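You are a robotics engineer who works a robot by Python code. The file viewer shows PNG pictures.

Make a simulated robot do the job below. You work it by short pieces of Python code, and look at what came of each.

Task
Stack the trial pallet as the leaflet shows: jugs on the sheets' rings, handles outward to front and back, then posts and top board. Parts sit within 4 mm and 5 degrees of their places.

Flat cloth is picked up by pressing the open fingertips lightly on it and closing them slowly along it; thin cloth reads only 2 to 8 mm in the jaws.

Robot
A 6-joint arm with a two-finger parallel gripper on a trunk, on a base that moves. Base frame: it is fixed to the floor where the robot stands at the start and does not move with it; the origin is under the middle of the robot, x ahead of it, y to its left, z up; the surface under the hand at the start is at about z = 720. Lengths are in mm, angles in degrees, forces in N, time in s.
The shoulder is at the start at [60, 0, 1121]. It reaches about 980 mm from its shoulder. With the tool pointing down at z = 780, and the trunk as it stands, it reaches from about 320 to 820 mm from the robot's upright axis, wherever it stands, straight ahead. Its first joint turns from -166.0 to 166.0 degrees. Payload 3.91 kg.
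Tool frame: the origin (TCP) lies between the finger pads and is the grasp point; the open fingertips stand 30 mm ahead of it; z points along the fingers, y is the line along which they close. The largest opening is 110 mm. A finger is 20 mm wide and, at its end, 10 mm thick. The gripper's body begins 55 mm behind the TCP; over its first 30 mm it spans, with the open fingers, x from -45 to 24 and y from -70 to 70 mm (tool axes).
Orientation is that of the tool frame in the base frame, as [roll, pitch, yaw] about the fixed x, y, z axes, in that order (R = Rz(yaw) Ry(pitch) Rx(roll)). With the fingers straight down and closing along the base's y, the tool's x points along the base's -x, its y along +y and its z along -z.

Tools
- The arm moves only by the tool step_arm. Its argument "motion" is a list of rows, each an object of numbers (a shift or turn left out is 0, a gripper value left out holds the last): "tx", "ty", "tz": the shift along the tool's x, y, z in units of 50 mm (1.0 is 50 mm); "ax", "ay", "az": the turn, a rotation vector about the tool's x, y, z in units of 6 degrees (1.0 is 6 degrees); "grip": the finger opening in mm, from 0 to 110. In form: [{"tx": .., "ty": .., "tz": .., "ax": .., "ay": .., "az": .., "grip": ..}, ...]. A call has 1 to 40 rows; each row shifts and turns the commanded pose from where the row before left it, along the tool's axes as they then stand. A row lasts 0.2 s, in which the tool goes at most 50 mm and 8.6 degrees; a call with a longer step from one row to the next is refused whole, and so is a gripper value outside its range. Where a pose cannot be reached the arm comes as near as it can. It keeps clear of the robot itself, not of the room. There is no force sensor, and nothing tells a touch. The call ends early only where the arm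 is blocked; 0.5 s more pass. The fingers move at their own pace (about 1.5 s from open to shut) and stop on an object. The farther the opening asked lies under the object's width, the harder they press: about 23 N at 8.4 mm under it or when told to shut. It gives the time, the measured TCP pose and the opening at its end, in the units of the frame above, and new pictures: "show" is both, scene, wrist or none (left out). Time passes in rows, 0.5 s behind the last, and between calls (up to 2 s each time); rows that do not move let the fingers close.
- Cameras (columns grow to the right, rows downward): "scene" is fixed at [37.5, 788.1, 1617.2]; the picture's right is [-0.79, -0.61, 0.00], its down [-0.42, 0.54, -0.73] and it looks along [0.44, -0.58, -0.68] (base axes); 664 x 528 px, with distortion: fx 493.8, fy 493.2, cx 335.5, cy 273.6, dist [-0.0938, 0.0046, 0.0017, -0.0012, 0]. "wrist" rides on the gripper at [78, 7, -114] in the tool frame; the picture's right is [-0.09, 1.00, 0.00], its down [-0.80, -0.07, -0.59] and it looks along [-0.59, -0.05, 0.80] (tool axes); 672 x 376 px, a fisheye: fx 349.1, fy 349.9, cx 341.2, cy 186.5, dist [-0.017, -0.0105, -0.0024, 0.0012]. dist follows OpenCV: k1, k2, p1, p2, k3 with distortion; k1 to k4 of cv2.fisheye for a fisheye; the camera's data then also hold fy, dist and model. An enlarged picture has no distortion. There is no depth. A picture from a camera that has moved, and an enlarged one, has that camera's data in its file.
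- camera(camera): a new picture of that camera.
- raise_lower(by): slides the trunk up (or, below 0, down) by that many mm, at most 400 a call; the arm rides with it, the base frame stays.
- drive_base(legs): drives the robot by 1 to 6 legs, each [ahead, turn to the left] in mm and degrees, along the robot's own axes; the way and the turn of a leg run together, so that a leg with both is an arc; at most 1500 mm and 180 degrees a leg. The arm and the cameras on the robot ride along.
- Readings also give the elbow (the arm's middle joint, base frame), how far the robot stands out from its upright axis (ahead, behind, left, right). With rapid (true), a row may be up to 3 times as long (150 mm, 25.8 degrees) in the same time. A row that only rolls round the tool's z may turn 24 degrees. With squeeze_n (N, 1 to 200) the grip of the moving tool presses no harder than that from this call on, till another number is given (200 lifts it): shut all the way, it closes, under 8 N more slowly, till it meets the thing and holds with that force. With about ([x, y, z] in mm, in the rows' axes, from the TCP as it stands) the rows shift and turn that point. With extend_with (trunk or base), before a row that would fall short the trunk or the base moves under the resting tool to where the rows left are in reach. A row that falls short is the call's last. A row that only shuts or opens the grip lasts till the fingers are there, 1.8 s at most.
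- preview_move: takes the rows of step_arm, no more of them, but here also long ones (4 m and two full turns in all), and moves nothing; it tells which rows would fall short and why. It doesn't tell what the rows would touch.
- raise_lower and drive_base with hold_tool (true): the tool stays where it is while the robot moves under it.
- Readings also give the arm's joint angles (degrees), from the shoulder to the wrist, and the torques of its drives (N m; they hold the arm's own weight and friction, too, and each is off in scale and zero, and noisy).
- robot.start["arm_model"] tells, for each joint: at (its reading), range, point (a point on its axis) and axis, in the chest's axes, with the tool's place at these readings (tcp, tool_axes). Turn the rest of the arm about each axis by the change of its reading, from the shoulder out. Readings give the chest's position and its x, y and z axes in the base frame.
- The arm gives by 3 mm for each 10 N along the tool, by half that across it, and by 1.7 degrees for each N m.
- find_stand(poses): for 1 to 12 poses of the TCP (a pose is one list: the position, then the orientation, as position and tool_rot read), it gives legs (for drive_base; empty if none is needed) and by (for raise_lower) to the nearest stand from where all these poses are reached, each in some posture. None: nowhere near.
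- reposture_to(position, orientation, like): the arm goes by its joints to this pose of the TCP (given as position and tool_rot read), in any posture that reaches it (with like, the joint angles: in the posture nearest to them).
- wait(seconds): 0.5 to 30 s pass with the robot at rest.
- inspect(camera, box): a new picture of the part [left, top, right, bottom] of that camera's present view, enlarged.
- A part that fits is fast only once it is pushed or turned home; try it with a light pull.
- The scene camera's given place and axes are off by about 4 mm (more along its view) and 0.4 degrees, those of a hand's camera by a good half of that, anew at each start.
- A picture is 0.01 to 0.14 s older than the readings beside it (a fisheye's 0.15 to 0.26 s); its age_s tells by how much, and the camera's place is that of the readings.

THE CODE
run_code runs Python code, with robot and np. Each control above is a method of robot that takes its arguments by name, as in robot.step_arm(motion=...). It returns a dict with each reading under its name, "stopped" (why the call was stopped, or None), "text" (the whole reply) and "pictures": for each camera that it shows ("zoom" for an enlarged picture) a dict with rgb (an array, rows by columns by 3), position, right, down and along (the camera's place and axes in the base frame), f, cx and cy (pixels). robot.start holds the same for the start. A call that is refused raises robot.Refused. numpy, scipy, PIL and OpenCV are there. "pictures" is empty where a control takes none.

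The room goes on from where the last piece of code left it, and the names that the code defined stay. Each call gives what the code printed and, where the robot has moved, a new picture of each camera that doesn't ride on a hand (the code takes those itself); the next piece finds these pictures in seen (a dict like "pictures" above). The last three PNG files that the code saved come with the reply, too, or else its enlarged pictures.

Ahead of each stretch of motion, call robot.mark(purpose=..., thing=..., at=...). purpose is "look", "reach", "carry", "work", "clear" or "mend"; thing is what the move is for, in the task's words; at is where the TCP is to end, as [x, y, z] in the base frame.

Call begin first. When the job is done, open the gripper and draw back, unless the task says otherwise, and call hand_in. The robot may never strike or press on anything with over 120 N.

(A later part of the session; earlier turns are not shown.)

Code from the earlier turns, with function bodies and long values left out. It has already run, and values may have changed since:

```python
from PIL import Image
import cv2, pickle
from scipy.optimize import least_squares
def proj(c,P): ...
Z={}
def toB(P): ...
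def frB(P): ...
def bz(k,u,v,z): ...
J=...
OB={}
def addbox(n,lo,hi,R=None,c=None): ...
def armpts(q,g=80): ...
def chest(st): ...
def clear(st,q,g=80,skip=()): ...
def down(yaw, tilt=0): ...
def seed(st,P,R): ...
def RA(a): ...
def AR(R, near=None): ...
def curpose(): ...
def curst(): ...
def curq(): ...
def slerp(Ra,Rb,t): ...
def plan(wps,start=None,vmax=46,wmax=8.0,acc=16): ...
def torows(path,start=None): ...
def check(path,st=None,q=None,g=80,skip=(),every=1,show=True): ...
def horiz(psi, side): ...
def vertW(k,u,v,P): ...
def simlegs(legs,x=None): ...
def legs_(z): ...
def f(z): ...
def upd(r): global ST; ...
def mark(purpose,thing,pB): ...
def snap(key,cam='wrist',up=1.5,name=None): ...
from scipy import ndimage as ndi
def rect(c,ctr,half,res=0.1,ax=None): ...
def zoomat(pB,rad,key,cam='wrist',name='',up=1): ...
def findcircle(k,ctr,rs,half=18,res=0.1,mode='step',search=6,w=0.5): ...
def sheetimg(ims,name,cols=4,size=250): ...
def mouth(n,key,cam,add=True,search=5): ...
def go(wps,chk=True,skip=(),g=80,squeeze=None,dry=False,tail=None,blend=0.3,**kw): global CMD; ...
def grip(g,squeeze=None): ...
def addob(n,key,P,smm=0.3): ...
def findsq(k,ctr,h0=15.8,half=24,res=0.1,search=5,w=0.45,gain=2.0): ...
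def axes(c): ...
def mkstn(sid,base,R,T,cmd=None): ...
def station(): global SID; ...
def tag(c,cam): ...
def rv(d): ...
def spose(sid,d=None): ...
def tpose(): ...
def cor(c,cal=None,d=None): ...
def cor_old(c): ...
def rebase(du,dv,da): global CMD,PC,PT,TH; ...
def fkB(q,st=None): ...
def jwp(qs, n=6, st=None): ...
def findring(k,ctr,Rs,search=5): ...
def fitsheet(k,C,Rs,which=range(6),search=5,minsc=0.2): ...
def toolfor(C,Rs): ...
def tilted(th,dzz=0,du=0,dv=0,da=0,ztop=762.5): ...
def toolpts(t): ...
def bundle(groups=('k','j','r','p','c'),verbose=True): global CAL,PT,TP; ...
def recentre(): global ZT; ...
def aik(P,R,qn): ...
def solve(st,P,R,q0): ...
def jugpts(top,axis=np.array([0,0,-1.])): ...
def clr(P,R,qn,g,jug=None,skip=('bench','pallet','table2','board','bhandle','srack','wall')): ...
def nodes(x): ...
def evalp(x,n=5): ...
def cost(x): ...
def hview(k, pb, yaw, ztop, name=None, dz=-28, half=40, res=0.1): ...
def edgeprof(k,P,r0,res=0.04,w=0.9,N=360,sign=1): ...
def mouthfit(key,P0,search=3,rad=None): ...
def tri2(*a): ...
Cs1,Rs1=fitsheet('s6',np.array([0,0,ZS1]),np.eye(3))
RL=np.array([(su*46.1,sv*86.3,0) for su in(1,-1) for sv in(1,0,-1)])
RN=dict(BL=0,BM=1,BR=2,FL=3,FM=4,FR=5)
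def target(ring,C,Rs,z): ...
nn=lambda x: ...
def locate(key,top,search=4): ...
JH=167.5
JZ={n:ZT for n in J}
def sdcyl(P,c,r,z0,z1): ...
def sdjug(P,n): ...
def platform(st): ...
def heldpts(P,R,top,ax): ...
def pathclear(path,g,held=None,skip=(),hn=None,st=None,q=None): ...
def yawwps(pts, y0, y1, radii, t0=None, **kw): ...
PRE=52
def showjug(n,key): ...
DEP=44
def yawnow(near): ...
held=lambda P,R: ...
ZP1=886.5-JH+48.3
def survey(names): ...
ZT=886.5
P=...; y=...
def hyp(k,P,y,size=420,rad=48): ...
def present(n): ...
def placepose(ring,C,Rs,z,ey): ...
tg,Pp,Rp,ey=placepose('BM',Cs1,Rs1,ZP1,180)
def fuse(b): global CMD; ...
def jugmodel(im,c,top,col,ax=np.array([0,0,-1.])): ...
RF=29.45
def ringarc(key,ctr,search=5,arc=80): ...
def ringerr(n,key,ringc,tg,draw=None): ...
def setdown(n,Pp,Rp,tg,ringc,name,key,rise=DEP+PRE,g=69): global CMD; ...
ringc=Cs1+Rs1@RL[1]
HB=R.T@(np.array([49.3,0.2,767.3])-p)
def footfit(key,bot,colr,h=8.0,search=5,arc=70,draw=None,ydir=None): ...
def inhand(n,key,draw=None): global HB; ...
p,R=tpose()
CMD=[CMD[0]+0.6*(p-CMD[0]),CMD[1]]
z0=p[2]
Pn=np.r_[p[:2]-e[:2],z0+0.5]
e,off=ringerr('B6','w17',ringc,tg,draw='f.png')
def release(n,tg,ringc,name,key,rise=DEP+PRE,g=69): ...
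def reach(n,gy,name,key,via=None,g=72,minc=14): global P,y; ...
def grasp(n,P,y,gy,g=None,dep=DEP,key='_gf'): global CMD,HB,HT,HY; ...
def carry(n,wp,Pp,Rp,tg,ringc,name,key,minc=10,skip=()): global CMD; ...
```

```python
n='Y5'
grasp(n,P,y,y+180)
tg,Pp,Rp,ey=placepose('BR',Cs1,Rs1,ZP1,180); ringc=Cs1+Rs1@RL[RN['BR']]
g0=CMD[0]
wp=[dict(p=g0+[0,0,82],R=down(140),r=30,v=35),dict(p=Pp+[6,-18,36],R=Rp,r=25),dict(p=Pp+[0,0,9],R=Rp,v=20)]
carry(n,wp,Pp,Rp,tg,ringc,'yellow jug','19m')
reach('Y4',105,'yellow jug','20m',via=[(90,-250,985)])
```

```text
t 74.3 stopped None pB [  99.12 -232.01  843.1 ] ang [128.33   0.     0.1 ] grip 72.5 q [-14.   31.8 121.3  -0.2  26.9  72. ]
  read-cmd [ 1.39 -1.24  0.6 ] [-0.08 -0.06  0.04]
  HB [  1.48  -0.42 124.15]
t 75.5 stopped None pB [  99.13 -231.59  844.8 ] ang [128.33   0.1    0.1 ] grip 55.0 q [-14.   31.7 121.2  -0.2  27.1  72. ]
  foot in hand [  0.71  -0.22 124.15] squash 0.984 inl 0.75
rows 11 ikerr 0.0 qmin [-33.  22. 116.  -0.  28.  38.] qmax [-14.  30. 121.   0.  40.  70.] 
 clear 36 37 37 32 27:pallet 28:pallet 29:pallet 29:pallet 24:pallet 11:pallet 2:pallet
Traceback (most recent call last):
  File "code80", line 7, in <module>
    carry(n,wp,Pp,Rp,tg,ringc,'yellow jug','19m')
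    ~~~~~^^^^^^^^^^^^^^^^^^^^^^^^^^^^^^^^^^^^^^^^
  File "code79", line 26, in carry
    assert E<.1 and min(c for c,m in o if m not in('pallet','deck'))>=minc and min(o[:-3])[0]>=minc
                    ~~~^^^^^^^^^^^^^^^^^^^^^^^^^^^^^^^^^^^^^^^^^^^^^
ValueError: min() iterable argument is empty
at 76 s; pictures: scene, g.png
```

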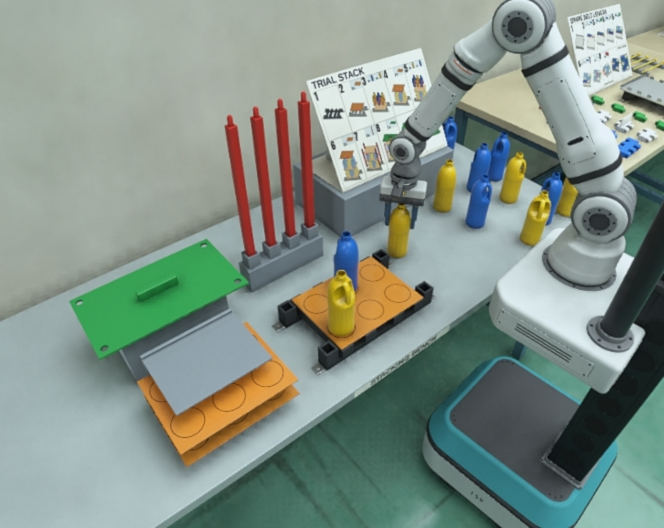

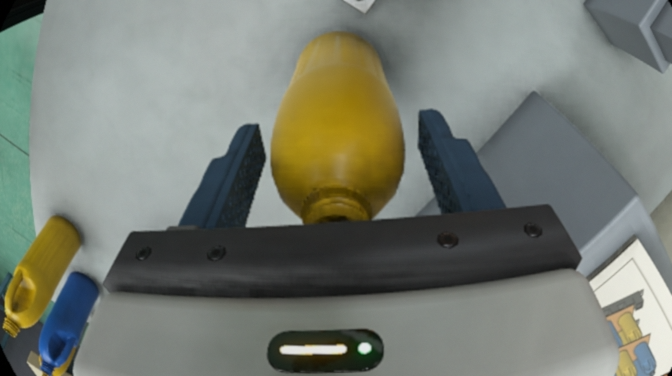

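```python
def carry(n,wp,Pp,Rp,tg,ringc,name,key,minc=10,skip=()):
    global CMD
    p=plan(wp,start=tuple(CMD)); o,E=pathclear(p,56,held,hn=n,skip=('bench',)+skip)
    assert E<.1 and min([99]+[c for c,m in o if m not in('pallet','deck')])>=minc and min(o[:-3])[0]>=minc
    mark('carry',name,Pp); go(wp,chk=False)
    p,R=fuse(0.65); e,off=ringerr(n,'wh'+key,ringc,tg); print('  hover',e)
    Pp=tg+0.7*off-Rp@HB
    go([dict(p=Pp+[0,0,3],R=Rp,v=8,r=2),dict(p=Pp+[0,0,.3],R=Rp,v=4)],chk=False)
    p,R=fuse(0.6); e,off=ringerr(n,'wd'+key,ringc,tg,draw='f.png'); print('  down',e)
    if np.hypot(*e[:2])>2.0:
        go([dict(p=CMD[0]-0.8*np.r_[e[:2],-1],R=Rp,v=4)],chk=False); p,R=fuse(0.6); e,off=ringerr(n,'wd'+key,ringc,tg,draw='f.png'); print('  corrected',e)
        assert np.hypot(*e[:2])<2.3
    return release(n,tg,ringc,name,key)
HB[2]+=0.5
carry(n,wp,Pp,Rp,tg,ringc,'yellow jug','19m')
reach('Y4',105,'yellow jug','20m',via=[(90,-250,985)])
```

```text
rows 11 ikerr 0.0 qmin [-33.  22. 116.  -0.  28.  38.] qmax [-14.  30. 121.   0.  40.  70.] 
 clear 36 37 37 32 27:pallet 28:pallet 29:pallet 29:pallet 24:pallet 11:pallet 2:pallet
t 78.3 stopped None pB [ 45.73 -89.47 901.1 ] ang [179.93   0.    -0.2 ] grip 54.6 q [-32.9  27.3 115.9   0.   36.9  38.9]
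  read-cmd [-0.49 -2.23  0.65] [ 0.    0.2  -0.06]
  foot in hand [  1.92  -0.07 124.65] squash 0.964 inl 1.00
  ring seen [-0.42  0.67  0.  ] inl 0.98
  hover [-0.86 -2.23  9.06]
t 78.9 stopped None pB [ 46.36 -86.54 891.5 ] ang [179.93  -0.    -0.1 ] grip 54.6 q [-33.1  28.4 115.8   0.   35.8  39.2]
  read-cmd [-0.78  0.38 -0.75] [ 0.    0.1  -0.06]
  foot in hand [  1.91   0.09 124.65] squash 0.962 inl 0.99
  ring seen [-0.8   1.15  0.  ] inl 1.00
  down [ 0.27 -0.15  0.  ]
t 79.7 stopped None pB [ 46.31 -86.76 891.4 ] ang [179.93  -0.    -0.1 ] grip 69.4 q [-33.1  28.4 115.8   0.   35.8  39.1]
t 81.1 stopped None pB [ 47.83 -87.52 989.5 ] ang [179.93  -0.    -0.1 ] grip 69.4 q [-32.9  19.  111.8   0.   49.2  38.9]
  read-cmd [ 0.78 -0.86  1.43] [ 0.01  0.07 -0.03]
w19m mouth [ 45.33 -86.91 934.8 ] r 8.275 sc 0.99 phase 0.0 snr 56 camdz 169
scene [ 44.85 -86.75 934.8 ] sc 0.99 tri [ 45.31 -87.   934.51] 0.16 true r 8.290
Y5 PLACED mouth-target [-0.2   0.47 -0.29] yaw err 0.0 | foot-ring [0.52 0.76] inl 0.97 0.98 target-ring [0.4  0.77]
rows 12 ikerr 0.0 qmin [-32.  15. 110.   0.  43.  40.] qmax [ 18.  26. 120.   0.  49.  63.] 
 clear 27:Y5 21:Y5 34 70 110 125 108 91 67 43 34 33
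t 84.1 stopped None pB [ 166.72 -485.72  937.8 ] ang [105.13   0.5    0.  ] grip 72.7 q [ 18.   26.5 109.4  -0.1  44.4  63. ]
  read-cmd [ 2.19  2.06 -0.7 ] [-0.13  0.48  0.13]
w20m mouth [ 163.19 -487.57  886.5 ] r 8.242 sc 0.99 phase -1.9 snr 30 camdz 166
scene [ 164.45 -487.8   886.5 ] sc 0.98 tri [ 163.35 -486.87  887.42] 0.34 true r 8.197
Y4 yaw -81.92515528106827 (coarse -75 )
at 84 s; pictures: scene, f.png, a.png
```

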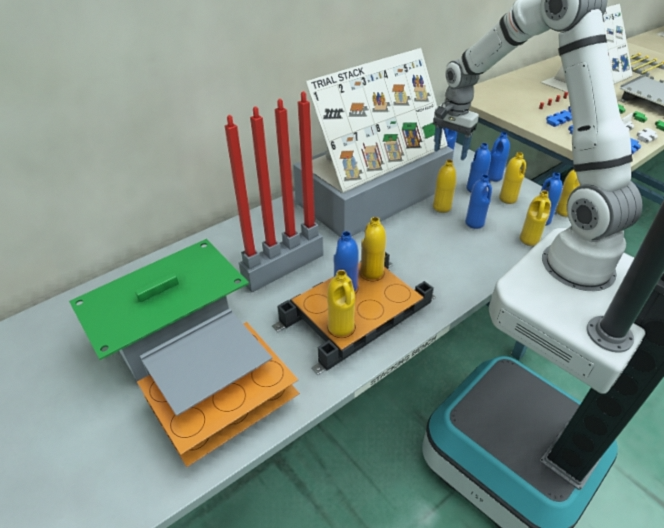

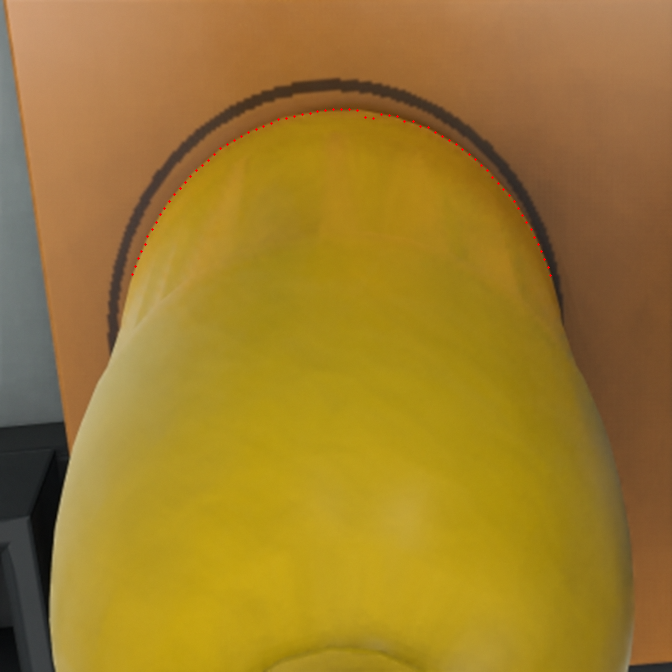

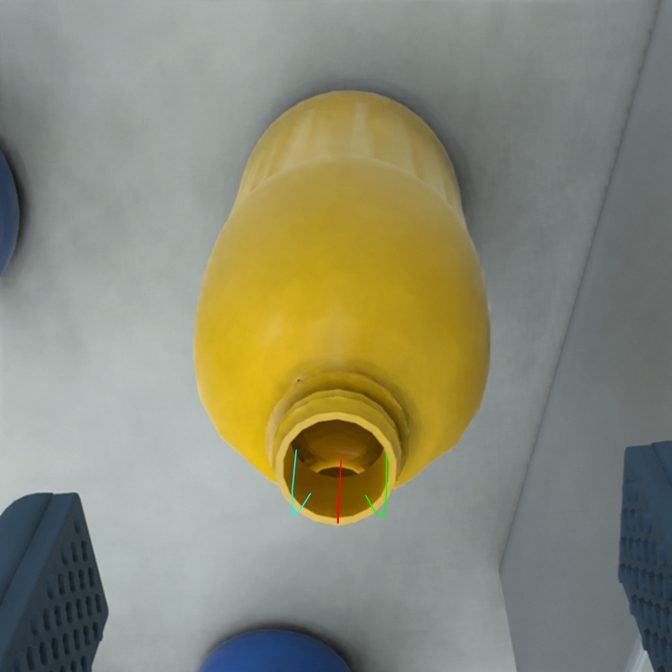

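```python
n='Y4'
grasp(n,np.array([163.6,-487.4,ZT]),y,y+180)
tg,Pp,Rp,ey=placepose('BL',Cs1,Rs1,ZP1,180); ringc=Cs1+Rs1@RL[RN['BL']]
g0=CMD[0]; zt=Pp[2]+34
wp=[dict(p=(g0[0]-8,g0[1]+15,zt),R=down(104),r=55,v=38),dict(p=(140,-130,zt),R=down(158),r=80),dict(p=(135,Pp[1]+2,zt),R=Rp,r=55),dict(p=Pp+[8,0,30],R=Rp,r=20,v=35),dict(p=Pp+[0,0,9],R=Rp,v=20)]
carry(n,wp,Pp,Rp,tg,ringc,'yellow jug','21m')
reach('B2',198,'blue jug','22m',via=[(45,-200,1000)])
```

```text
t 85.7 stopped None pB [ 165.21 -486.71  841.9 ] ang [98.33 -0.1   0.  ] grip 72.7 q [ 18.1  36.1 112.1   0.1  31.7  69.5]
  read-cmd [ 1.61  0.69 -0.6 ] [ 0.01 -0.1   0.26]
  HB [ -0.37  -1.29 123.53]
t 86.9 stopped None pB [ 164.55 -486.97  840.9 ] ang [98.33 -0.1   0.  ] grip 55.0 q [ 18.1  36.1 112.    0.1  31.7  69.6]
  foot in hand [ -1.43  -0.54 123.53] squash 0.964 inl 0.76
rows 19 ikerr 0.0 qmin [-46.  25.  79.   0.  33.  47.] qmax [ 18.  44. 115.   0.  57.  69.] 
 clear 25:lbox 27:lbox 40 46 48 50 52 55 38 30 30 29:pallet 29:pallet 29:pallet 27:pallet 25:pallet 19:B6 12:pallet 2:pallet
t 91.1 stopped None pB [ 44.95  88.15 899.1 ] ang [-179.77    0.1     0.2 ] grip 54.7 q [-46.5  41.1  90.1  -0.3  48.9  52.4]
  read-cmd [ 0.09  2.47 -0.73] [-0.1  -0.2   0.04]
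  foot in hand [ -1.19  -0.27 123.53] squash 0.971 inl 0.80
  ring seen [-0.91  0.07  0.  ] inl 0.95
  hover [1.28 1.84 8.04]
t 91.8 stopped None pB [ 45.22  85.33 889.9 ] ang [-179.67    0.1     0.1 ] grip 54.7 q [-46.3  41.5  90.7  -0.2  47.8  52.2]
  read-cmd [ 0.75 -0.12 -1.23] [-0.1  -0.1   0.14]
  foot in hand [ -1.17  -0.38 123.53] squash 0.969 inl 0.94
  ring seen [-0.31 -0.34  0.  ] inl 0.95
  down [ 0.17 -0.21 -0.56]
t 92.8 stopped None pB [ 45.42  85.38 889.5 ] ang [-179.67    0.1     0.1 ] grip 69.4 q [-46.3  41.5  90.7  -0.2  47.8  52.2]
t 94.2 stopped None pB [ 43.43  85.1  988.  ] ang [-179.67    0.      0.2 ] grip 69.4 q [-46.4  34.1  86.7  -0.2  59.1  52.2]
  read-cmd [-1.24 -0.16  1.39] [ 0.05 -0.15  0.09]
w21m mouth [ 46.44  84.16 934.8 ] r 8.279 sc 0.98 phase 0.3 snr 52 camdz 168
scene [ 45.58  84.68 934.8 ] sc 0.98 tri [ 46.79  84.01 933.73] 0.17 true r 8.332
Y4 PLACED mouth-target [ 0.49 -1.12 -1.07] yaw err 0.3 | foot-ring [-0.17  0.21] inl 0.89 1.00 target-ring [-0.13  0.78]
rows 16 ikerr 0.0 qmin [-46.   8.  89.  -0.  36. -36.] qmax [ 24.  33. 132.   0.  58.  51.] 
 clear 28:Y4 22:B6 30 26:B6 35 30 39 71 104 141 113 73 39 27:B2 28:B2 33
t 97.8 stopped None pB [  46.73 -507.31  935.5 ] ang [-161.97   -0.2     0.1 ] grip 72.3 q [ 24.8  14.6 129.5   0.4  35.9 -37.1]
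  read-cmd [-1.85 -2.69 -3.  ] [ 0.22 -0.03  0.03]
w22m mouth [  48.88 -506.7   886.5 ] r 8.212 sc 0.98 phase 1.2 snr 76 camdz 165
scene [  47.64 -505.18  886.5 ] sc 0.40 tri [  48.94 -506.7   885.54] 0.36 true r 8.260
B2 yaw -158.81458778826845 (coarse -160 )
at 98 s; pictures: scene, g.png, f.png, a.png
```

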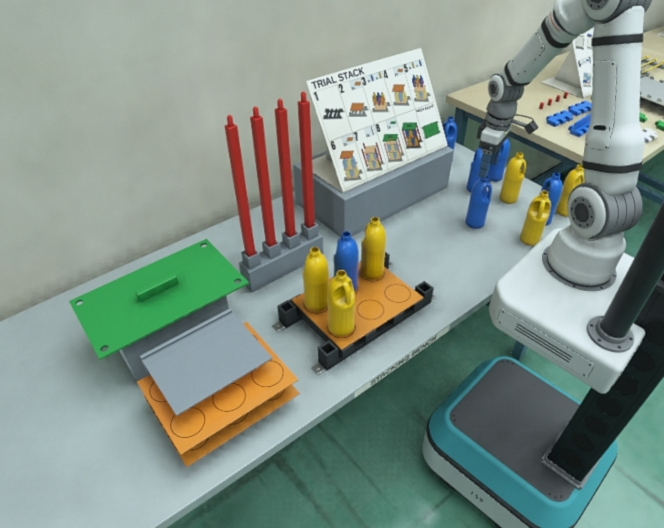

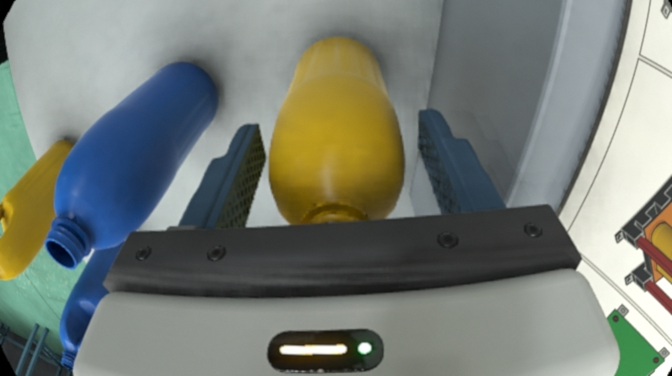

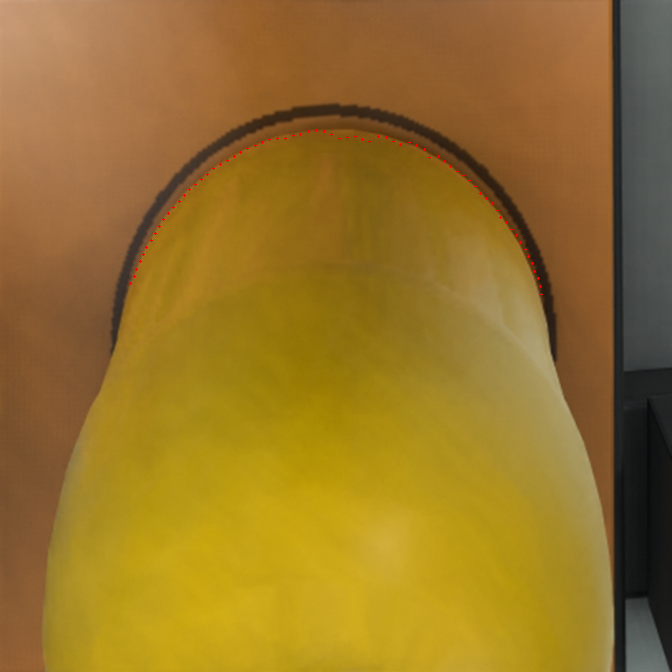

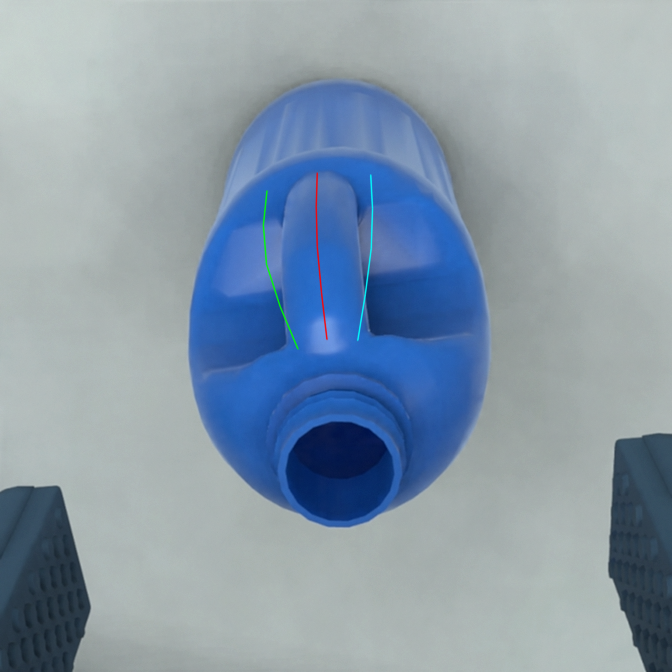

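```python
n='B2'
grasp(n,np.array([48.8,-506.5,ZT]),y,y+360)
tg,Pp,Rp,ey=placepose('FM',Cs1,Rs1,ZP1,180); ringc=Cs1+Rs1@RL[RN['FM']]
g0=CMD[0]; zt=Pp[2]+34
wp=[dict(p=(g0[0]-2,g0[1]+15,zt),R=down(198),r=55,v=38),dict(p=(-52,-170,zt),R=Rp,r=100),dict(p=Pp+[-3,-12,30],R=Rp,r=20,v=35),dict(p=Pp+[0,0,9],R=Rp,v=20)]
carry(n,wp,Pp,Rp,tg,ringc,'blue jug','23m')
reach('Y2',130,'yellow jug','24m',via=[(10,-200,1000),(0,-420,985)])
```

```text
t 99.3 stopped None pB [  48.74 -507.54  841.  ] ang [-158.87   -0.2    -0.  ] grip 72.3 q [ 24.6  27.7 131.4   0.4  21.  -40.1]
  read-cmd [-0.06 -1.04 -1.5 ] [ 0.19  0.07 -0.05]
  HB [ -0.12   0.02 122.11]
t 100.6 stopped None pB [  47.43 -506.83  840.9 ] ang [-158.87   -0.2    -0.  ] grip 54.6 q [ 24.6  27.6 131.4   0.3  21.2 -40. ]
  foot in hand [ -0.89  -0.26 122.11] squash 0.959 inl 0.96
rows 17 ikerr 0.0 qmin [-49.   9. 116.   0.  23. -39.] qmax [ 24.  28. 141.   0.  38.  55.] 
 clear 90 107 111 125 149 169 127 85 47 27:pallet 27:pallet 26:pallet 25:pallet 24:pallet 22:pallet 11:pallet 2:pallet
t 104.4 stopped None pB [-48.28   2.05 898.3 ] ang [179.93   0.3    0.  ] grip 54.5 q [-49.1  27.8 115.6  -0.2  36.9  55.3]
  read-cmd [-1.1   2.53 -0.11] [-0.3  0.   0. ]
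  foot in hand [ -0.88  -0.14 122.11] squash 0.961 inl 1.00
  ring seen [0.57 1.99 0.  ] inl 1.00
  hover [-1.43 -0.69  8.8 ]
t 105.1 stopped None pB [-45.92   0.77 888.9 ] ang [179.93   0.3    0.  ] grip 54.5 q [-48.8  28.7 115.5  -0.2  36.   55. ]
  read-cmd [ 0.86 -0.02 -0.81] [-0.3  0.   0. ]
  foot in hand [ -0.89  -0.17 122.11] squash 0.961 inl 1.00
  ring seen [0.41 0.09 0.  ] inl 0.98
  down [0.83 1.07 0.49]
t 105.9 stopped None pB [-45.97   0.55 888.7 ] ang [179.93  -0.1    0.2 ] grip 68.6 q [-48.8  28.6 115.9  -0.2  35.3  55.1]
t 107.3 stopped None pB [-46.12  -0.93 986.6 ] ang [179.93  -0.2    0.3 ] grip 68.6 q [-48.6  18.8 112.4  -0.2  48.4  54.9]
  read-cmd [ 0.15 -1.86  0.78] [ 0.32 -0.31 -0.01]
w23m mouth [-42.55   1.12 934.8 ] r 8.304 sc 0.99 phase 0.1 snr 37 camdz 167
scene [-44.86   0.93 934.8 ] sc 0.99 tri [-43.43   0.74 934.49] 1.01 true r 8.320
B2 PLACED mouth-target [ 2.86  1.48 -0.31] yaw err 0.1 | foot-ring [2.05 1.87] inl 0.89 0.94 target-ring [0.13 0.49]
rows 16 ikerr 0.0 qmin [-48.  -0. 113.  -0.  32.   9.] qmax [ 47.  18. 146.   0.  48.  55.] 
 clear 26:B2 22:B2 35 41 45 76 108 148 187 158 119 79 43 29:Y2 28:Y2 33
t 111.0 stopped None pB [-105.13 -568.52  936.7 ] ang [129.93  -0.2   -0.3 ] grip 72.4 q [ 46.9   3.2 145.8   0.2  31.2   9. ]
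  read-cmd [-2.86  0.71 -1.8 ] [ 0.36  0.04 -0.07]
w24m mouth [-103.64 -570.19  886.5 ] r 8.225 sc 0.99 phase 6.2 snr 54 camdz 166
scene [-102.22 -569.47  886.5 ] sc 0.99 tri [-102.81 -570.06  886.2 ] 0.79 true r 8.240
Y2 yaw 126.19947926705007 (coarse 130 )
at 111 s; pictures: scene, g.png, f.png, a.png
```

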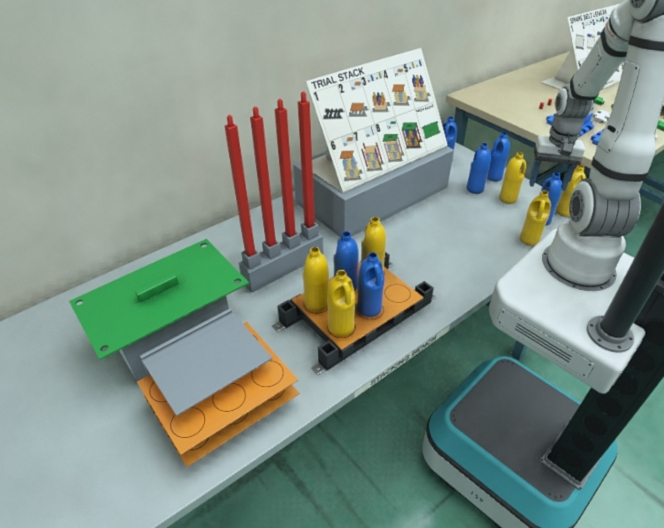

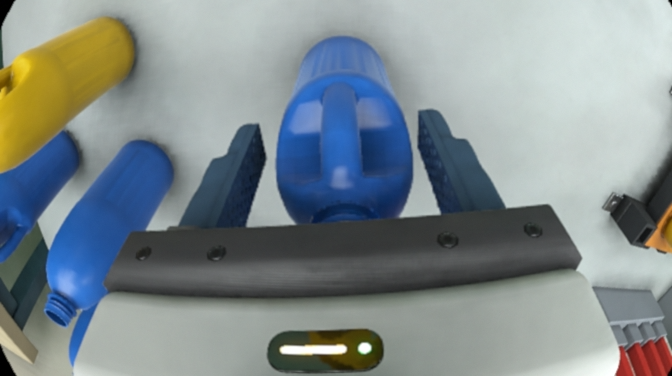

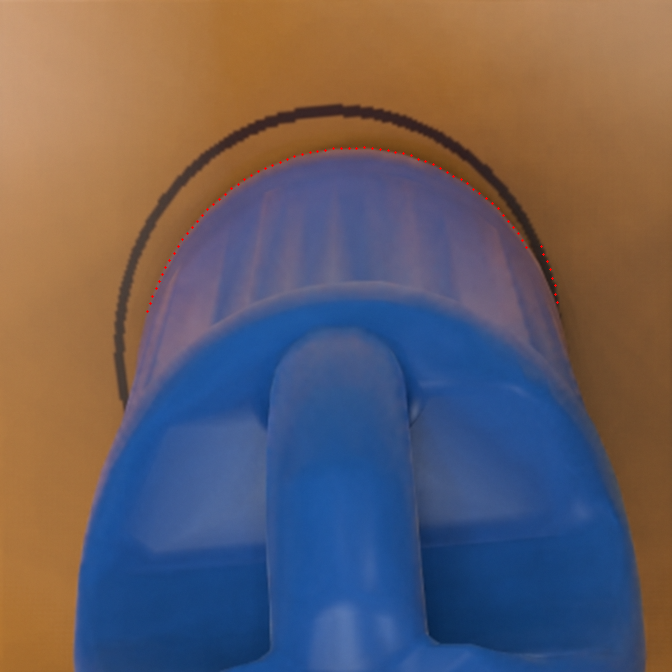

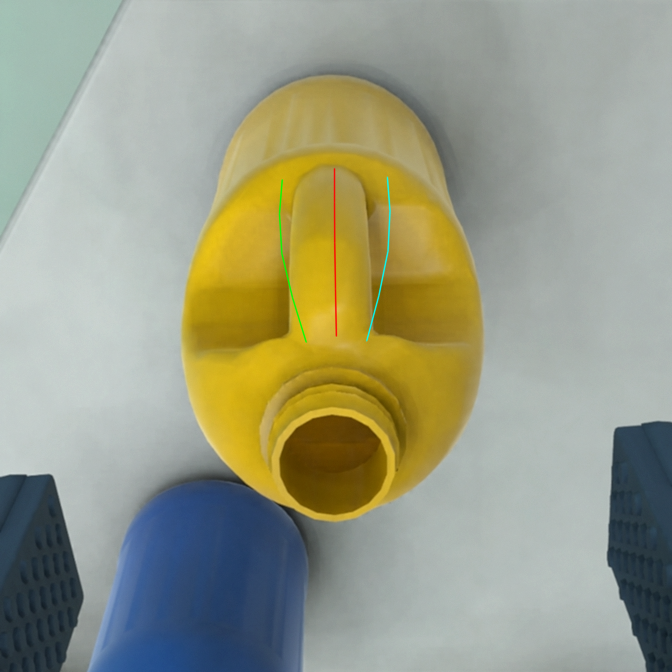

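```python
J['B2'][:2]=[-44.3,0.7]
G=np.array([-102.9,-570.0,ZT-DEP])
p=go([dict(p=G+[0,0,DEP+24],R=down(y),v=30,r=15),dict(p=G,R=down(y),v=26)],dry=True,chk=False)
pathclear(p,72,hn='Y2',skip=('bench',));print(curst())
```

```text
would fall short: row 3 (row 3: joint 3 at its end (1 is at the shoulder); short by 26.0 mm and 0.0 degrees; the last pose is in reach with the trunk moved by -100.0 mm; with extend_with the robot looks for a place from which the rows are in reach)
rows 5 ikerr 1.3 qmin [ 47.   5. 146.   0.  11.  11.] qmax [ 47.  20. 148.   0.  29.  13.] 
 clear 53 50 49 47 41
(np.float64(-318.01578700000505), np.float64(-384.43400344365955), np.float64(1041.6000000000001), np.float64(6.130629953159099))
at 111 s; pictures: scene
```

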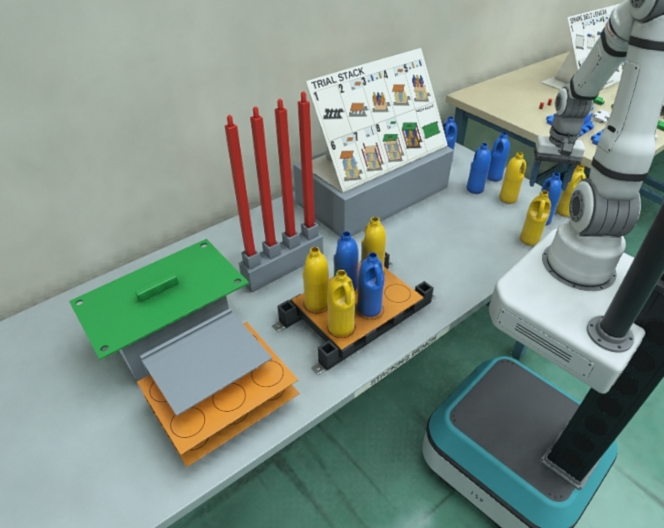

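```python
def grasp(n,P,y,gy,g=None,dep=DEP,key='_gf',tilt=0):
    global CMD,HB,HT,HY,HA
    J[n]=[P[0],P[1],y]; Rg=down(gy,tilt); G=np.array([P[0],P[1],ZT-dep-20])-20*Rg[:,2]
    w=[dict(p=G+[0,0,dep+24],R=Rg,v=30,r=15),dict(p=G,R=Rg,v=26)]
    if g: w[0]['g']=g
    p=plan(w,start=tuple(CMD)); o,E=pathclear(p,g or 72,hn=n,skip=('bench',)); assert E<.1 and min(o)[0]>5
    txt=robot.preview_move(motion=torows(p,start=tuple(CMD)))['text']; assert 'every row' in txt,txt
    go(w,chk=False)
    pt,Rt=fuse(0.35); HB=Rt.T@(np.array([P[0],P[1],ZT-JH])-pt); HT=Rt.T@(np.array([P[0],P[1],ZT])-pt); print('  HB',HB); HB[1]*=0.5; HT[1]=0
    HY=Rt.T@np.array([np.cos(np.radians(y)),np.sin(np.radians(y)),0]); HA=Rt.T@np.array([0,0,-1.])
    if not present(n): raise Exception('jug not between the fingers')
    r=grip(44,squeeze=14)
    if not 51<r['grip_width']<59: raise Exception('odd width')
    inhand(n,key)
held=lambda P,R:heldpts(P,R,HT,HA)
def placepose(ring,C,Rs,z,ey,tilt=0):
    tg=target(ring,C,Rs,z); want=0 if ring[0]=='B' else 180
    R=down(ey,tilt); d=R@HY; err=(want-np.degrees(np.arctan2(d[1],d[0]))+180)%360-180; assert abs(err)<16
    R=down(ey+err,tilt); return tg,tg-R@HB,R,ey+err
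n='Y2'
grasp(n,np.array([-102.9,-570.0,ZT]),y,y,tilt=-7)
tg,Pp,Rp,ey=placepose('FR',Cs1,Rs1,ZP1,180,-7); ringc=Cs1+Rs1@RL[RN['FR']]
g0=CMD[0]; zt=Pp[2]+34
wp=[dict(p=g0+[45,25,60],R=down(132,-7),r=45,v=38),dict(p=(0,-400,zt),R=down(152,-7),r=100),dict(p=(-35,-190,zt),R=Rp,r=60),dict(p=Pp+[0,-14,30],R=Rp,r=20,v=35),dict(p=Pp+[0,0,9],R=Rp,v=20)]
p=plan(wp,start=tuple(CMD)); o,E=pathclear(p,56,held,hn=n,skip=('bench',)); print(robot.preview_move(motion=torows(p,start=tuple(CMD)))['text'])
```

```text
rows 6 ikerr 0.0 qmin [ 47.   5. 143.   1.  20.   8.] qmax [ 48.  22. 145.   4.  33.   9.] 
 clear 55 51 49 49 49 45
t 112.5 stopped None pB [-101.33 -573.98  841.6 ] ang [126.24   0.1   -7.2 ] grip 72.4 q [ 48.5  22.7 143.8   3.9  20.6   7.6]
  read-cmd [ 0.13 -2.01 -0.75] [0.1  0.2  0.04]
  HB [-11.68   1.65 121.81]
t 114.1 stopped None pB [-101.59 -573.32  841.2 ] ang [126.24   0.1   -7.2 ] grip 54.6 q [ 48.4  22.6 143.7   3.9  20.7   7.6]
  foot in hand [-11.61  -0.17 121.81] squash 0.979 inl 0.99
rows 16 ikerr 0.0 qmin [-39.  11. 124.   3.  22.   9.] qmax [ 47.  23. 144.   8.  40.  38.] 
 clear 49 63 77 104 126 144 154 144 101 60 29:pallet 26:pallet 25:pallet 22:pallet 11:pallet 2:pallet
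every row is in reach
at 114 s; pictures: scene, g.png
```

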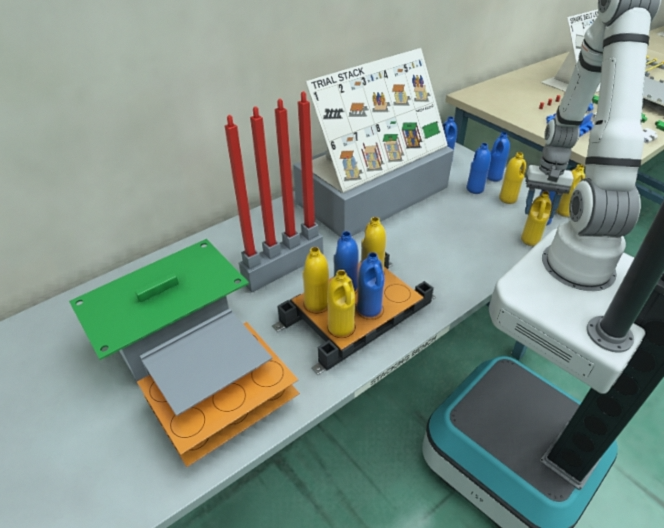

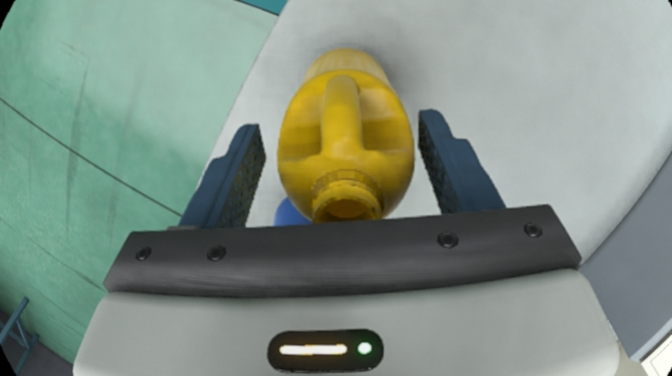

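```python
import functools
_ff=footfit
def footfit(*a,**k):
    k.setdefault('arc',ARC); return _ff(*a,**k)
ARC=52
def carry(n,wp,Pp,Rp,tg,ringc,name,key,minc=10,skip=()):
    global CMD
    p=plan(wp,start=tuple(CMD)); o,E=pathclear(p,56,held,hn=n,skip=('bench',)+skip)
    assert E<.1 and min([99]+[c for c,m in o if m not in('pallet','deck')])>=minc and min(o[:-3])[0]>=minc
    txt=robot.preview_move(motion=torows(p,start=tuple(CMD)))['text']; assert 'every row' in txt,txt
    mark('carry',name,Pp); go(wp,chk=False)
    p,R=fuse(0.6); e,off=ringerr(n,'wh'+key,ringc,tg); print('  hover',e)
    Pp=tg+0.6*off-Rp@HB
    go([dict(p=Pp+[0,0,3],R=Rp,v=8,r=2),dict(p=Pp+[0,0,.8],R=Rp,v=4)],chk=False)
    p,R=fuse(0.6); e,off=ringerr(n,'wd'+key,ringc,tg,draw='f.png'); print('  down',e)
    if np.hypot(*e[:2])>1.8:
        go([dict(p=CMD[0]-0.8*np.r_[e[:2],-.5],R=Rp,v=4)],chk=False); p,R=fuse(0.6); e,off=ringerr(n,'wd'+key,ringc,tg,draw='f.png'); print('  corrected',e)
        assert np.hypot(*e[:2])<2.2
    return release(n,tg,ringc,name,key)
carry(n,wp,Pp,Rp,tg,ringc,'yellow jug','25m')
ARC=70
zoomat((0,0,850),190,'s25',cam='scene',name='b.png',up=1.5)
survey(['Y6','B6','Y5','Y4','B2','Y2']);print({m:(np.round(J[m][:2],1),round(JZ[m],1)) for m in['Y6','B6','Y5','Y4','B2','Y2']})
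```

```text
rows 16 ikerr 0.0 qmin [-39.  11. 124.   3.  22.   9.] qmax [ 47.  23. 144.   8.  40.  38.] 
 clear 49 63 77 104 126 144 154 144 101 60 29:pallet 26:pallet 25:pallet 22:pallet 11:pallet 2:pallet
t 117.8 stopped None pB [-42.81 -87.59 898.7 ] ang [179.92  -0.1   -7.1 ] grip 54.3 q [-38.5  23.1 124.6   8.3  37.7  37.8]
  read-cmd [ 0.56 -0.72  0.08] [ 0.1  0.1 -0.1]
  foot in hand [-10.95   0.03 121.9 ] squash 0.958 inl 1.00
  ring seen [-0.4   1.67  0.  ] inl 0.98
  hover [-0.43 -1.72  9.35]
t 118.6 stopped None pB [-42.7  -86.74 890.5 ] ang [-179.98   -0.1    -7.2 ] grip 54.3 q [-38.6  24.2 124.5   8.5  36.6  37.6]
  read-cmd [ 0.24 -0.67  0.08] [0.1 0.2 0. ]
  foot in hand [-10.9    0.14 121.9 ] squash 0.953 inl 1.00
  ring seen [-0.12  0.45  0.  ] inl 1.00
  down [-0.05  0.51  0.83]
t 119.3 stopped None pB [-42.53 -86.59 890.3 ] ang [-179.98   -0.1    -7.2 ] grip 69.5 q [-38.6  24.3 124.5   8.5  36.6  37.6]
t 120.8 stopped None pB [-41.93 -86.55 984.5 ] ang [-179.98   -0.1    -7.2 ] grip 69.5 q [-38.6  13.9 120.7   6.6  50.7  40.3]
  read-cmd [ 0.74 -0.31 -1.94] [0.06 0.1  0.05]
w25m mouth [-46.2  -85.82 934.8 ] r 8.231 sc 0.99 phase -0.0 snr 41 camdz 174
scene [-46.63 -86.25 934.8 ] sc 0.99 tri [-46.55 -85.94 935.06] 0.28 true r 8.218
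Y2 PLACED mouth-target [0.15 1.1  0.26] yaw err -0.0 | foot-ring [1.06 0.75] inl 1.00 0.96 target-ring [0.39 0.49]
Y6 [-0.11  0.07] sc 1.00 | B6 [-0.08 -0.02] sc 1.00 | Y5 [-0.18 -0.03] sc 1.00 | Y4 [-0.18 -0.06] sc 1.00 | B2 [-0.27 -0.12] sc 1.00 | Y2 [-0.29 -0.08] sc 0.99 | {'Y6': (array([-46.7,  86.9]), 935), 'B6': (array([45. , -1.7]), np.float64(934.5)), 'Y5': (array([ 45.3, -87. ]), np.float64(934.5)), 'Y4': (array([46.8, 84. ]), np.float64(933.7)), 'B2': (array([-44.3,   0.7]), np.float64(934.5)), 'Y2': (array([-46.5, -85.9]), np.float64(935.1))}
at 121 s; pictures: scene, f.png, b.png
```

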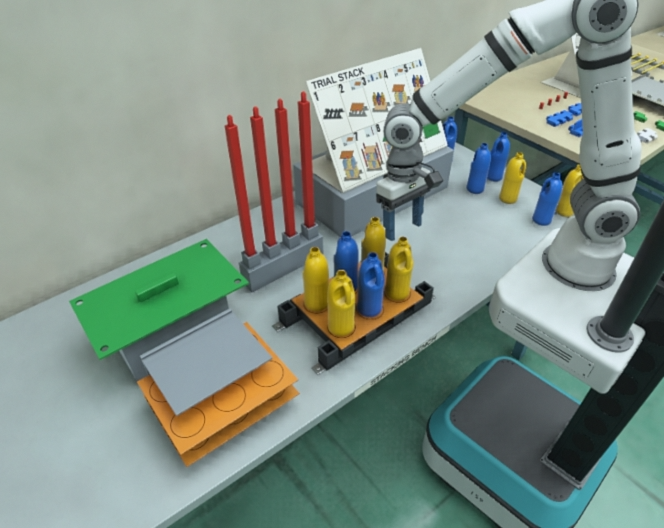

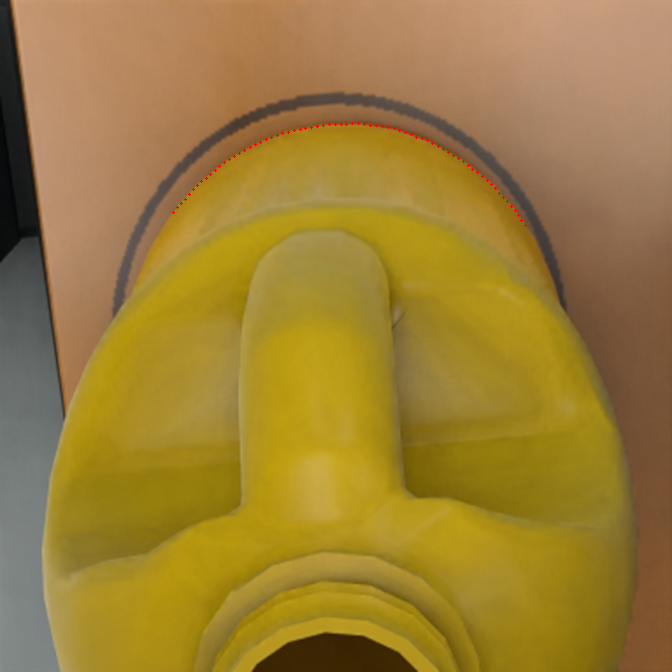

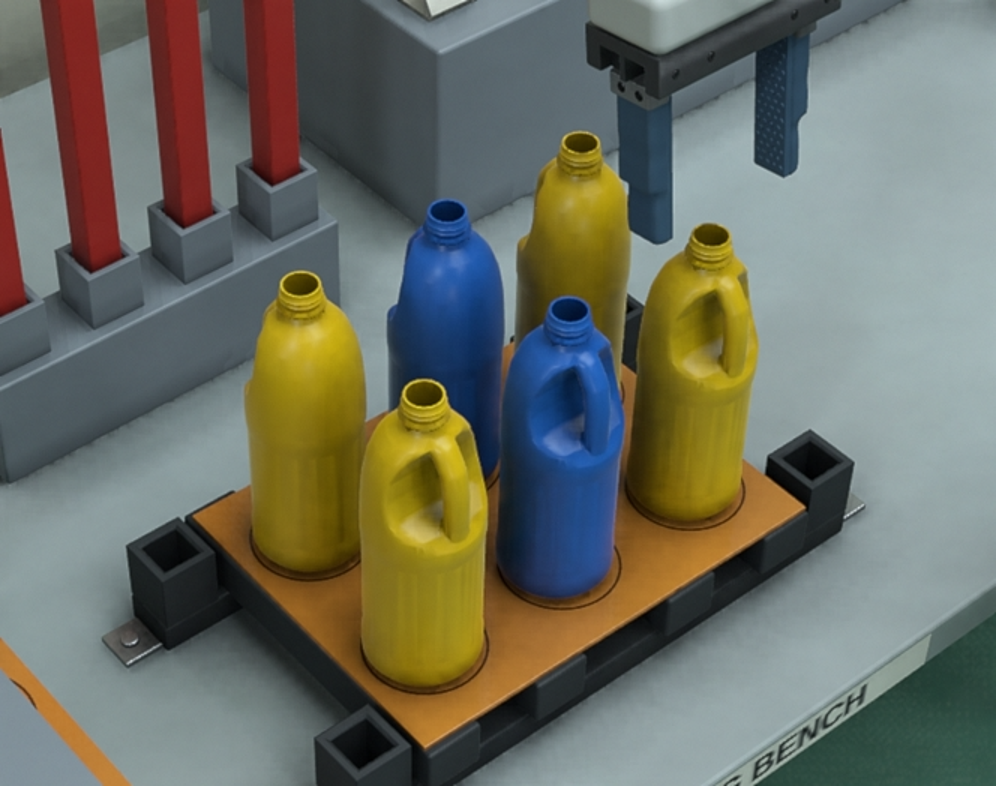

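```python
del OB['srack']
addbox('rackback',(61,285,720),(70,489,868)); addbox('shelf1',(-82,285,855),(62,489,861)); addbox('shelf2',(-82,285,808),(62,489,814)); addbox('shelf3',(-82,285,761),(62,489,767))
addbox('sheet2',(-130,261,814),(60,512,817)); addbox('sheet3',(-130,261,767),(60,512,770))
zoomat((-90,387,815),170,'s25r',cam='scene',name='b.png',up=1.5)
C2,R2=fitsheet('s25r',np.array([-35,387,816.6]),np.eye(3),which=(3,4,5),minsc=.15);print(C2)
psi=15;Rh=horiz(psi,-1);dz=Rh[:,2]
E2=np.array([C2[0]-95,C2[1]-30,815.4]); G2=E2-6*dz
fuse(.35)
qe,e=solve(curst(),G2-50*dz,Rh,np.array([-86,79,52,-99,79,42]));print(qe,e)
wp=jwp([curq(),qe])+[dict(p=G2-50*dz,R=Rh)]
for w,pp in zip(wp,[(-75,-25,1000),(-115,45,995),(-152,125,965),(-180,205,915),(-194,282,858)]): w['p']=pp
wp[0]['g']=24
p=plan(wp,start=tuple(CMD));o,E=pathclear(p,24);print(robot.preview_move(motion=torows(p,start=tuple(CMD)))['text'])
```

```text
ring 3 [ 0.29 -1.94] r 30.55 s 0.73
  ring 4 [ 0.31 -1.82] r 30.55 s 0.67
  ring 5 [ 0.36 -1.69] r 30.55 s 0.65
 fit [ 0.25 -1.8   0.02] scale 0.9986 res 0.01
[-34.75 385.2  816.6 ]
[-89.31  81.01  57.33 -97.17  83.66  48.74] 0.0
rows 20 ikerr 0.0 qmin [-90.  14.  57. -97.  52.  41.] qmax [-40.  81. 120.   5.  85.  49.] 
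 clear 20:Y2 24:Y2 30 33 38 46 53 57 56 60 72 89 86 61 45 37 31 26:sheet2 26:sheet2 26:sheet2
every row is in reach
at 121 s; pictures: scene, b.png
```

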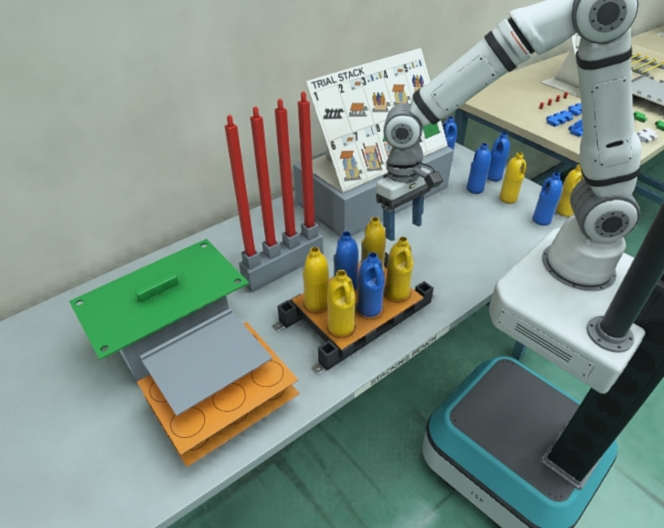

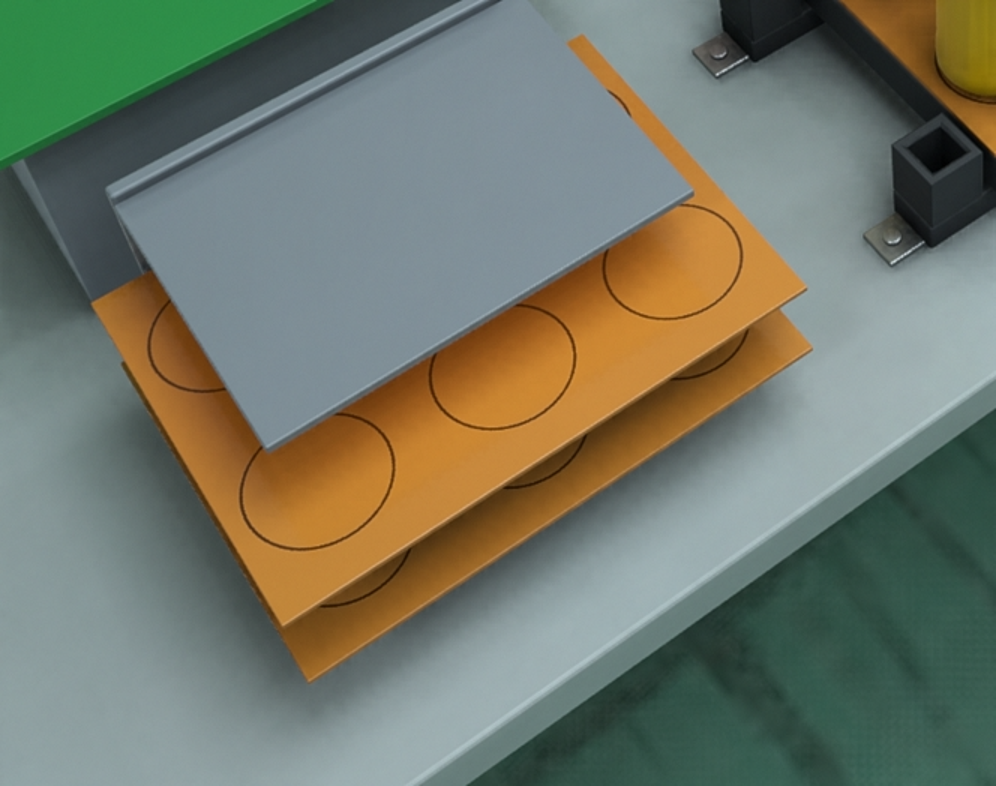

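```python
print('shelf front',bz('s25r',267,446,861),bz('s25r',693,193,861))
mark('reach','second sheet',G2)
go(wp,chk=False); p,R=fuse(.5)
def edgeheight(key,uedge,zc,vs):
    # height of a sheet's front edge, from the bright band in the wrist picture
    zoomat((uedge,np.mean(vs),zc),45,key,name='a.png',up=1.2); c=cor(Z[key]); zz=np.arange(zc-7,zc+7,.05); out=[]
    for v in vs:
        uv=proj(c,frB(np.c_[uedge+0*zz,v+0*zz,zz])); g=[ndi.map_coordinates(c['rgb'][...,i].astype(float),[uv[:,1],uv[:,0]],order=1) for i in range(3)]
        s=g[0]-g[2]; d=ndi.gaussian_filter1d(s,3,order=1); out.append((zz[d.argmax()],zz[d.argmin()]))
    return np.array(out)
print(edgeheight('w26',C2[0]-95,815.4,[310,320,330,340]),p)
```

```text
shelf front [-84.46 484.41 861.  ] [-86.1  286.79 861.  ]
t 125.3 stopped None pB [-185.56  341.56  814.5 ] ang [-120.02   90.14   44.85] grip 24.2 q [-89.5  81.   57.3 -97.1  83.9  48.6]
  read-cmd [-1.72  0.85 -0.9 ] [-0.07 -0.12 -0.17]
[[812.55 816.9 ]
 [812.55 816.9 ]
 [812.5  816.9 ]
 [812.55 816.95]] [-184.91  341.28  815.42]
at 125 s; pictures: scene, a.png
```

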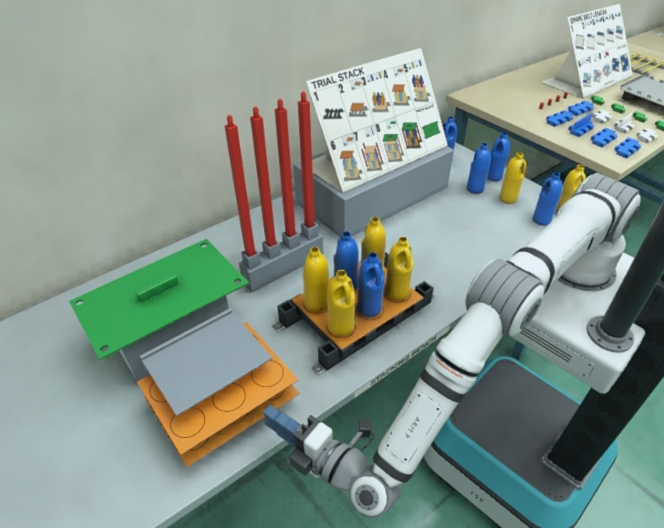

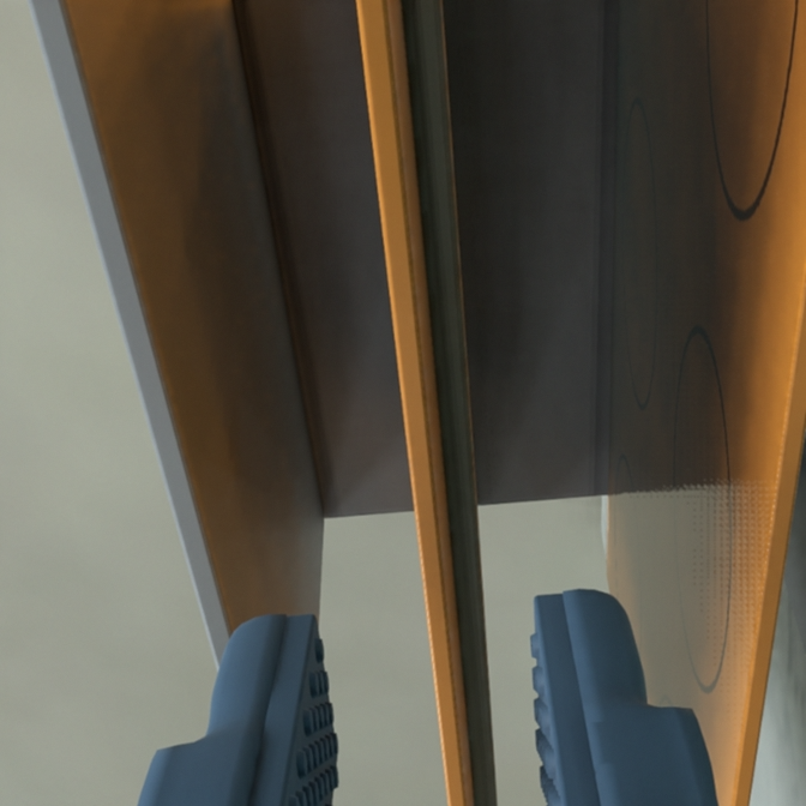

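```python
G2[2]=815.5
go([dict(p=G2-25*dz,R=Rh,v=25),dict(p=G2,R=Rh,v=18)],chk=False); fuse(.5)
r=grip(0,squeeze=200); pt,Rt=tpose(); print(pt)
assert 1<r['grip_width']<3.5
HR_=Rh.T@R2; HP=Rh.T@(np.r_[C2[:2],pt[2]+1.2]-pt); print(HP)
ZJ1=934.6
def sheetpts(P,R):
    g=[(a,b,-1.2) for a in np.linspace(-95,95,7) for b in np.linspace(-125,125,11)]
    return np.c_[(np.array(g)@HR_.T+HP)@R.T+P,np.full(len(g),1.2)]
Ph,Rp=toolfor(np.array([0,0,ZJ1+2.4+12]),np.eye(3))
g0=CMD[0]
wp=[dict(p=g0+[-6,0,14],R=Rh,v=12,r=8),dict(p=g0+[-165,-85,16],R=Rh,r=22,v=40),dict(p=(-275,130,975),R=Rh,r=70),dict(p=Ph+[-25,25,22],R=Rp,r=40),dict(p=Ph,R=Rp,v=18)]
p=plan(wp,start=tuple(CMD));o,E=pathclear(p,3,sheetpts,skip=('sheet2',));print(robot.preview_move(motion=torows(p,start=tuple(CMD)))['text'])
```

```text
t 126.5 stopped None pB [-133.77  353.3   812.6 ] ang [ 14.24  89.9  -89.41] grip 24.2 q [ -85.2   82.7   53.7 -100.    80.6   47.1]
  read-cmd [ 1.77 -0.35 -2.9 ] [-0.1  -0.03 -0.17]
t 127.2 stopped None pB [-132.97  352.97  814.4 ] ang [-74.87  90.3    0.  ] grip 2.2 q [ -85.1   82.6   53.9 -100.4   80.7   47.3]
[-133.88  353.41  814.45]
[ -5.06  -1.2  103.99]
rows 19 ikerr 0.0 qmin [-102.   38.   54. -109.   81.   47.] qmax [-80.  82. 143. -87.  91.  94.] 
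 clear 4:rackback 13:shelf2 13:shelf2 14:shelf2 14:shelf2 15:shelf2 23:shelf1 20:shelf1 17:Y6 26:Y6 27:Y6 36 36 35 34 31 26:Y2 17:Y2 12:B2
every row is in reach
at 127 s; pictures: scene
```

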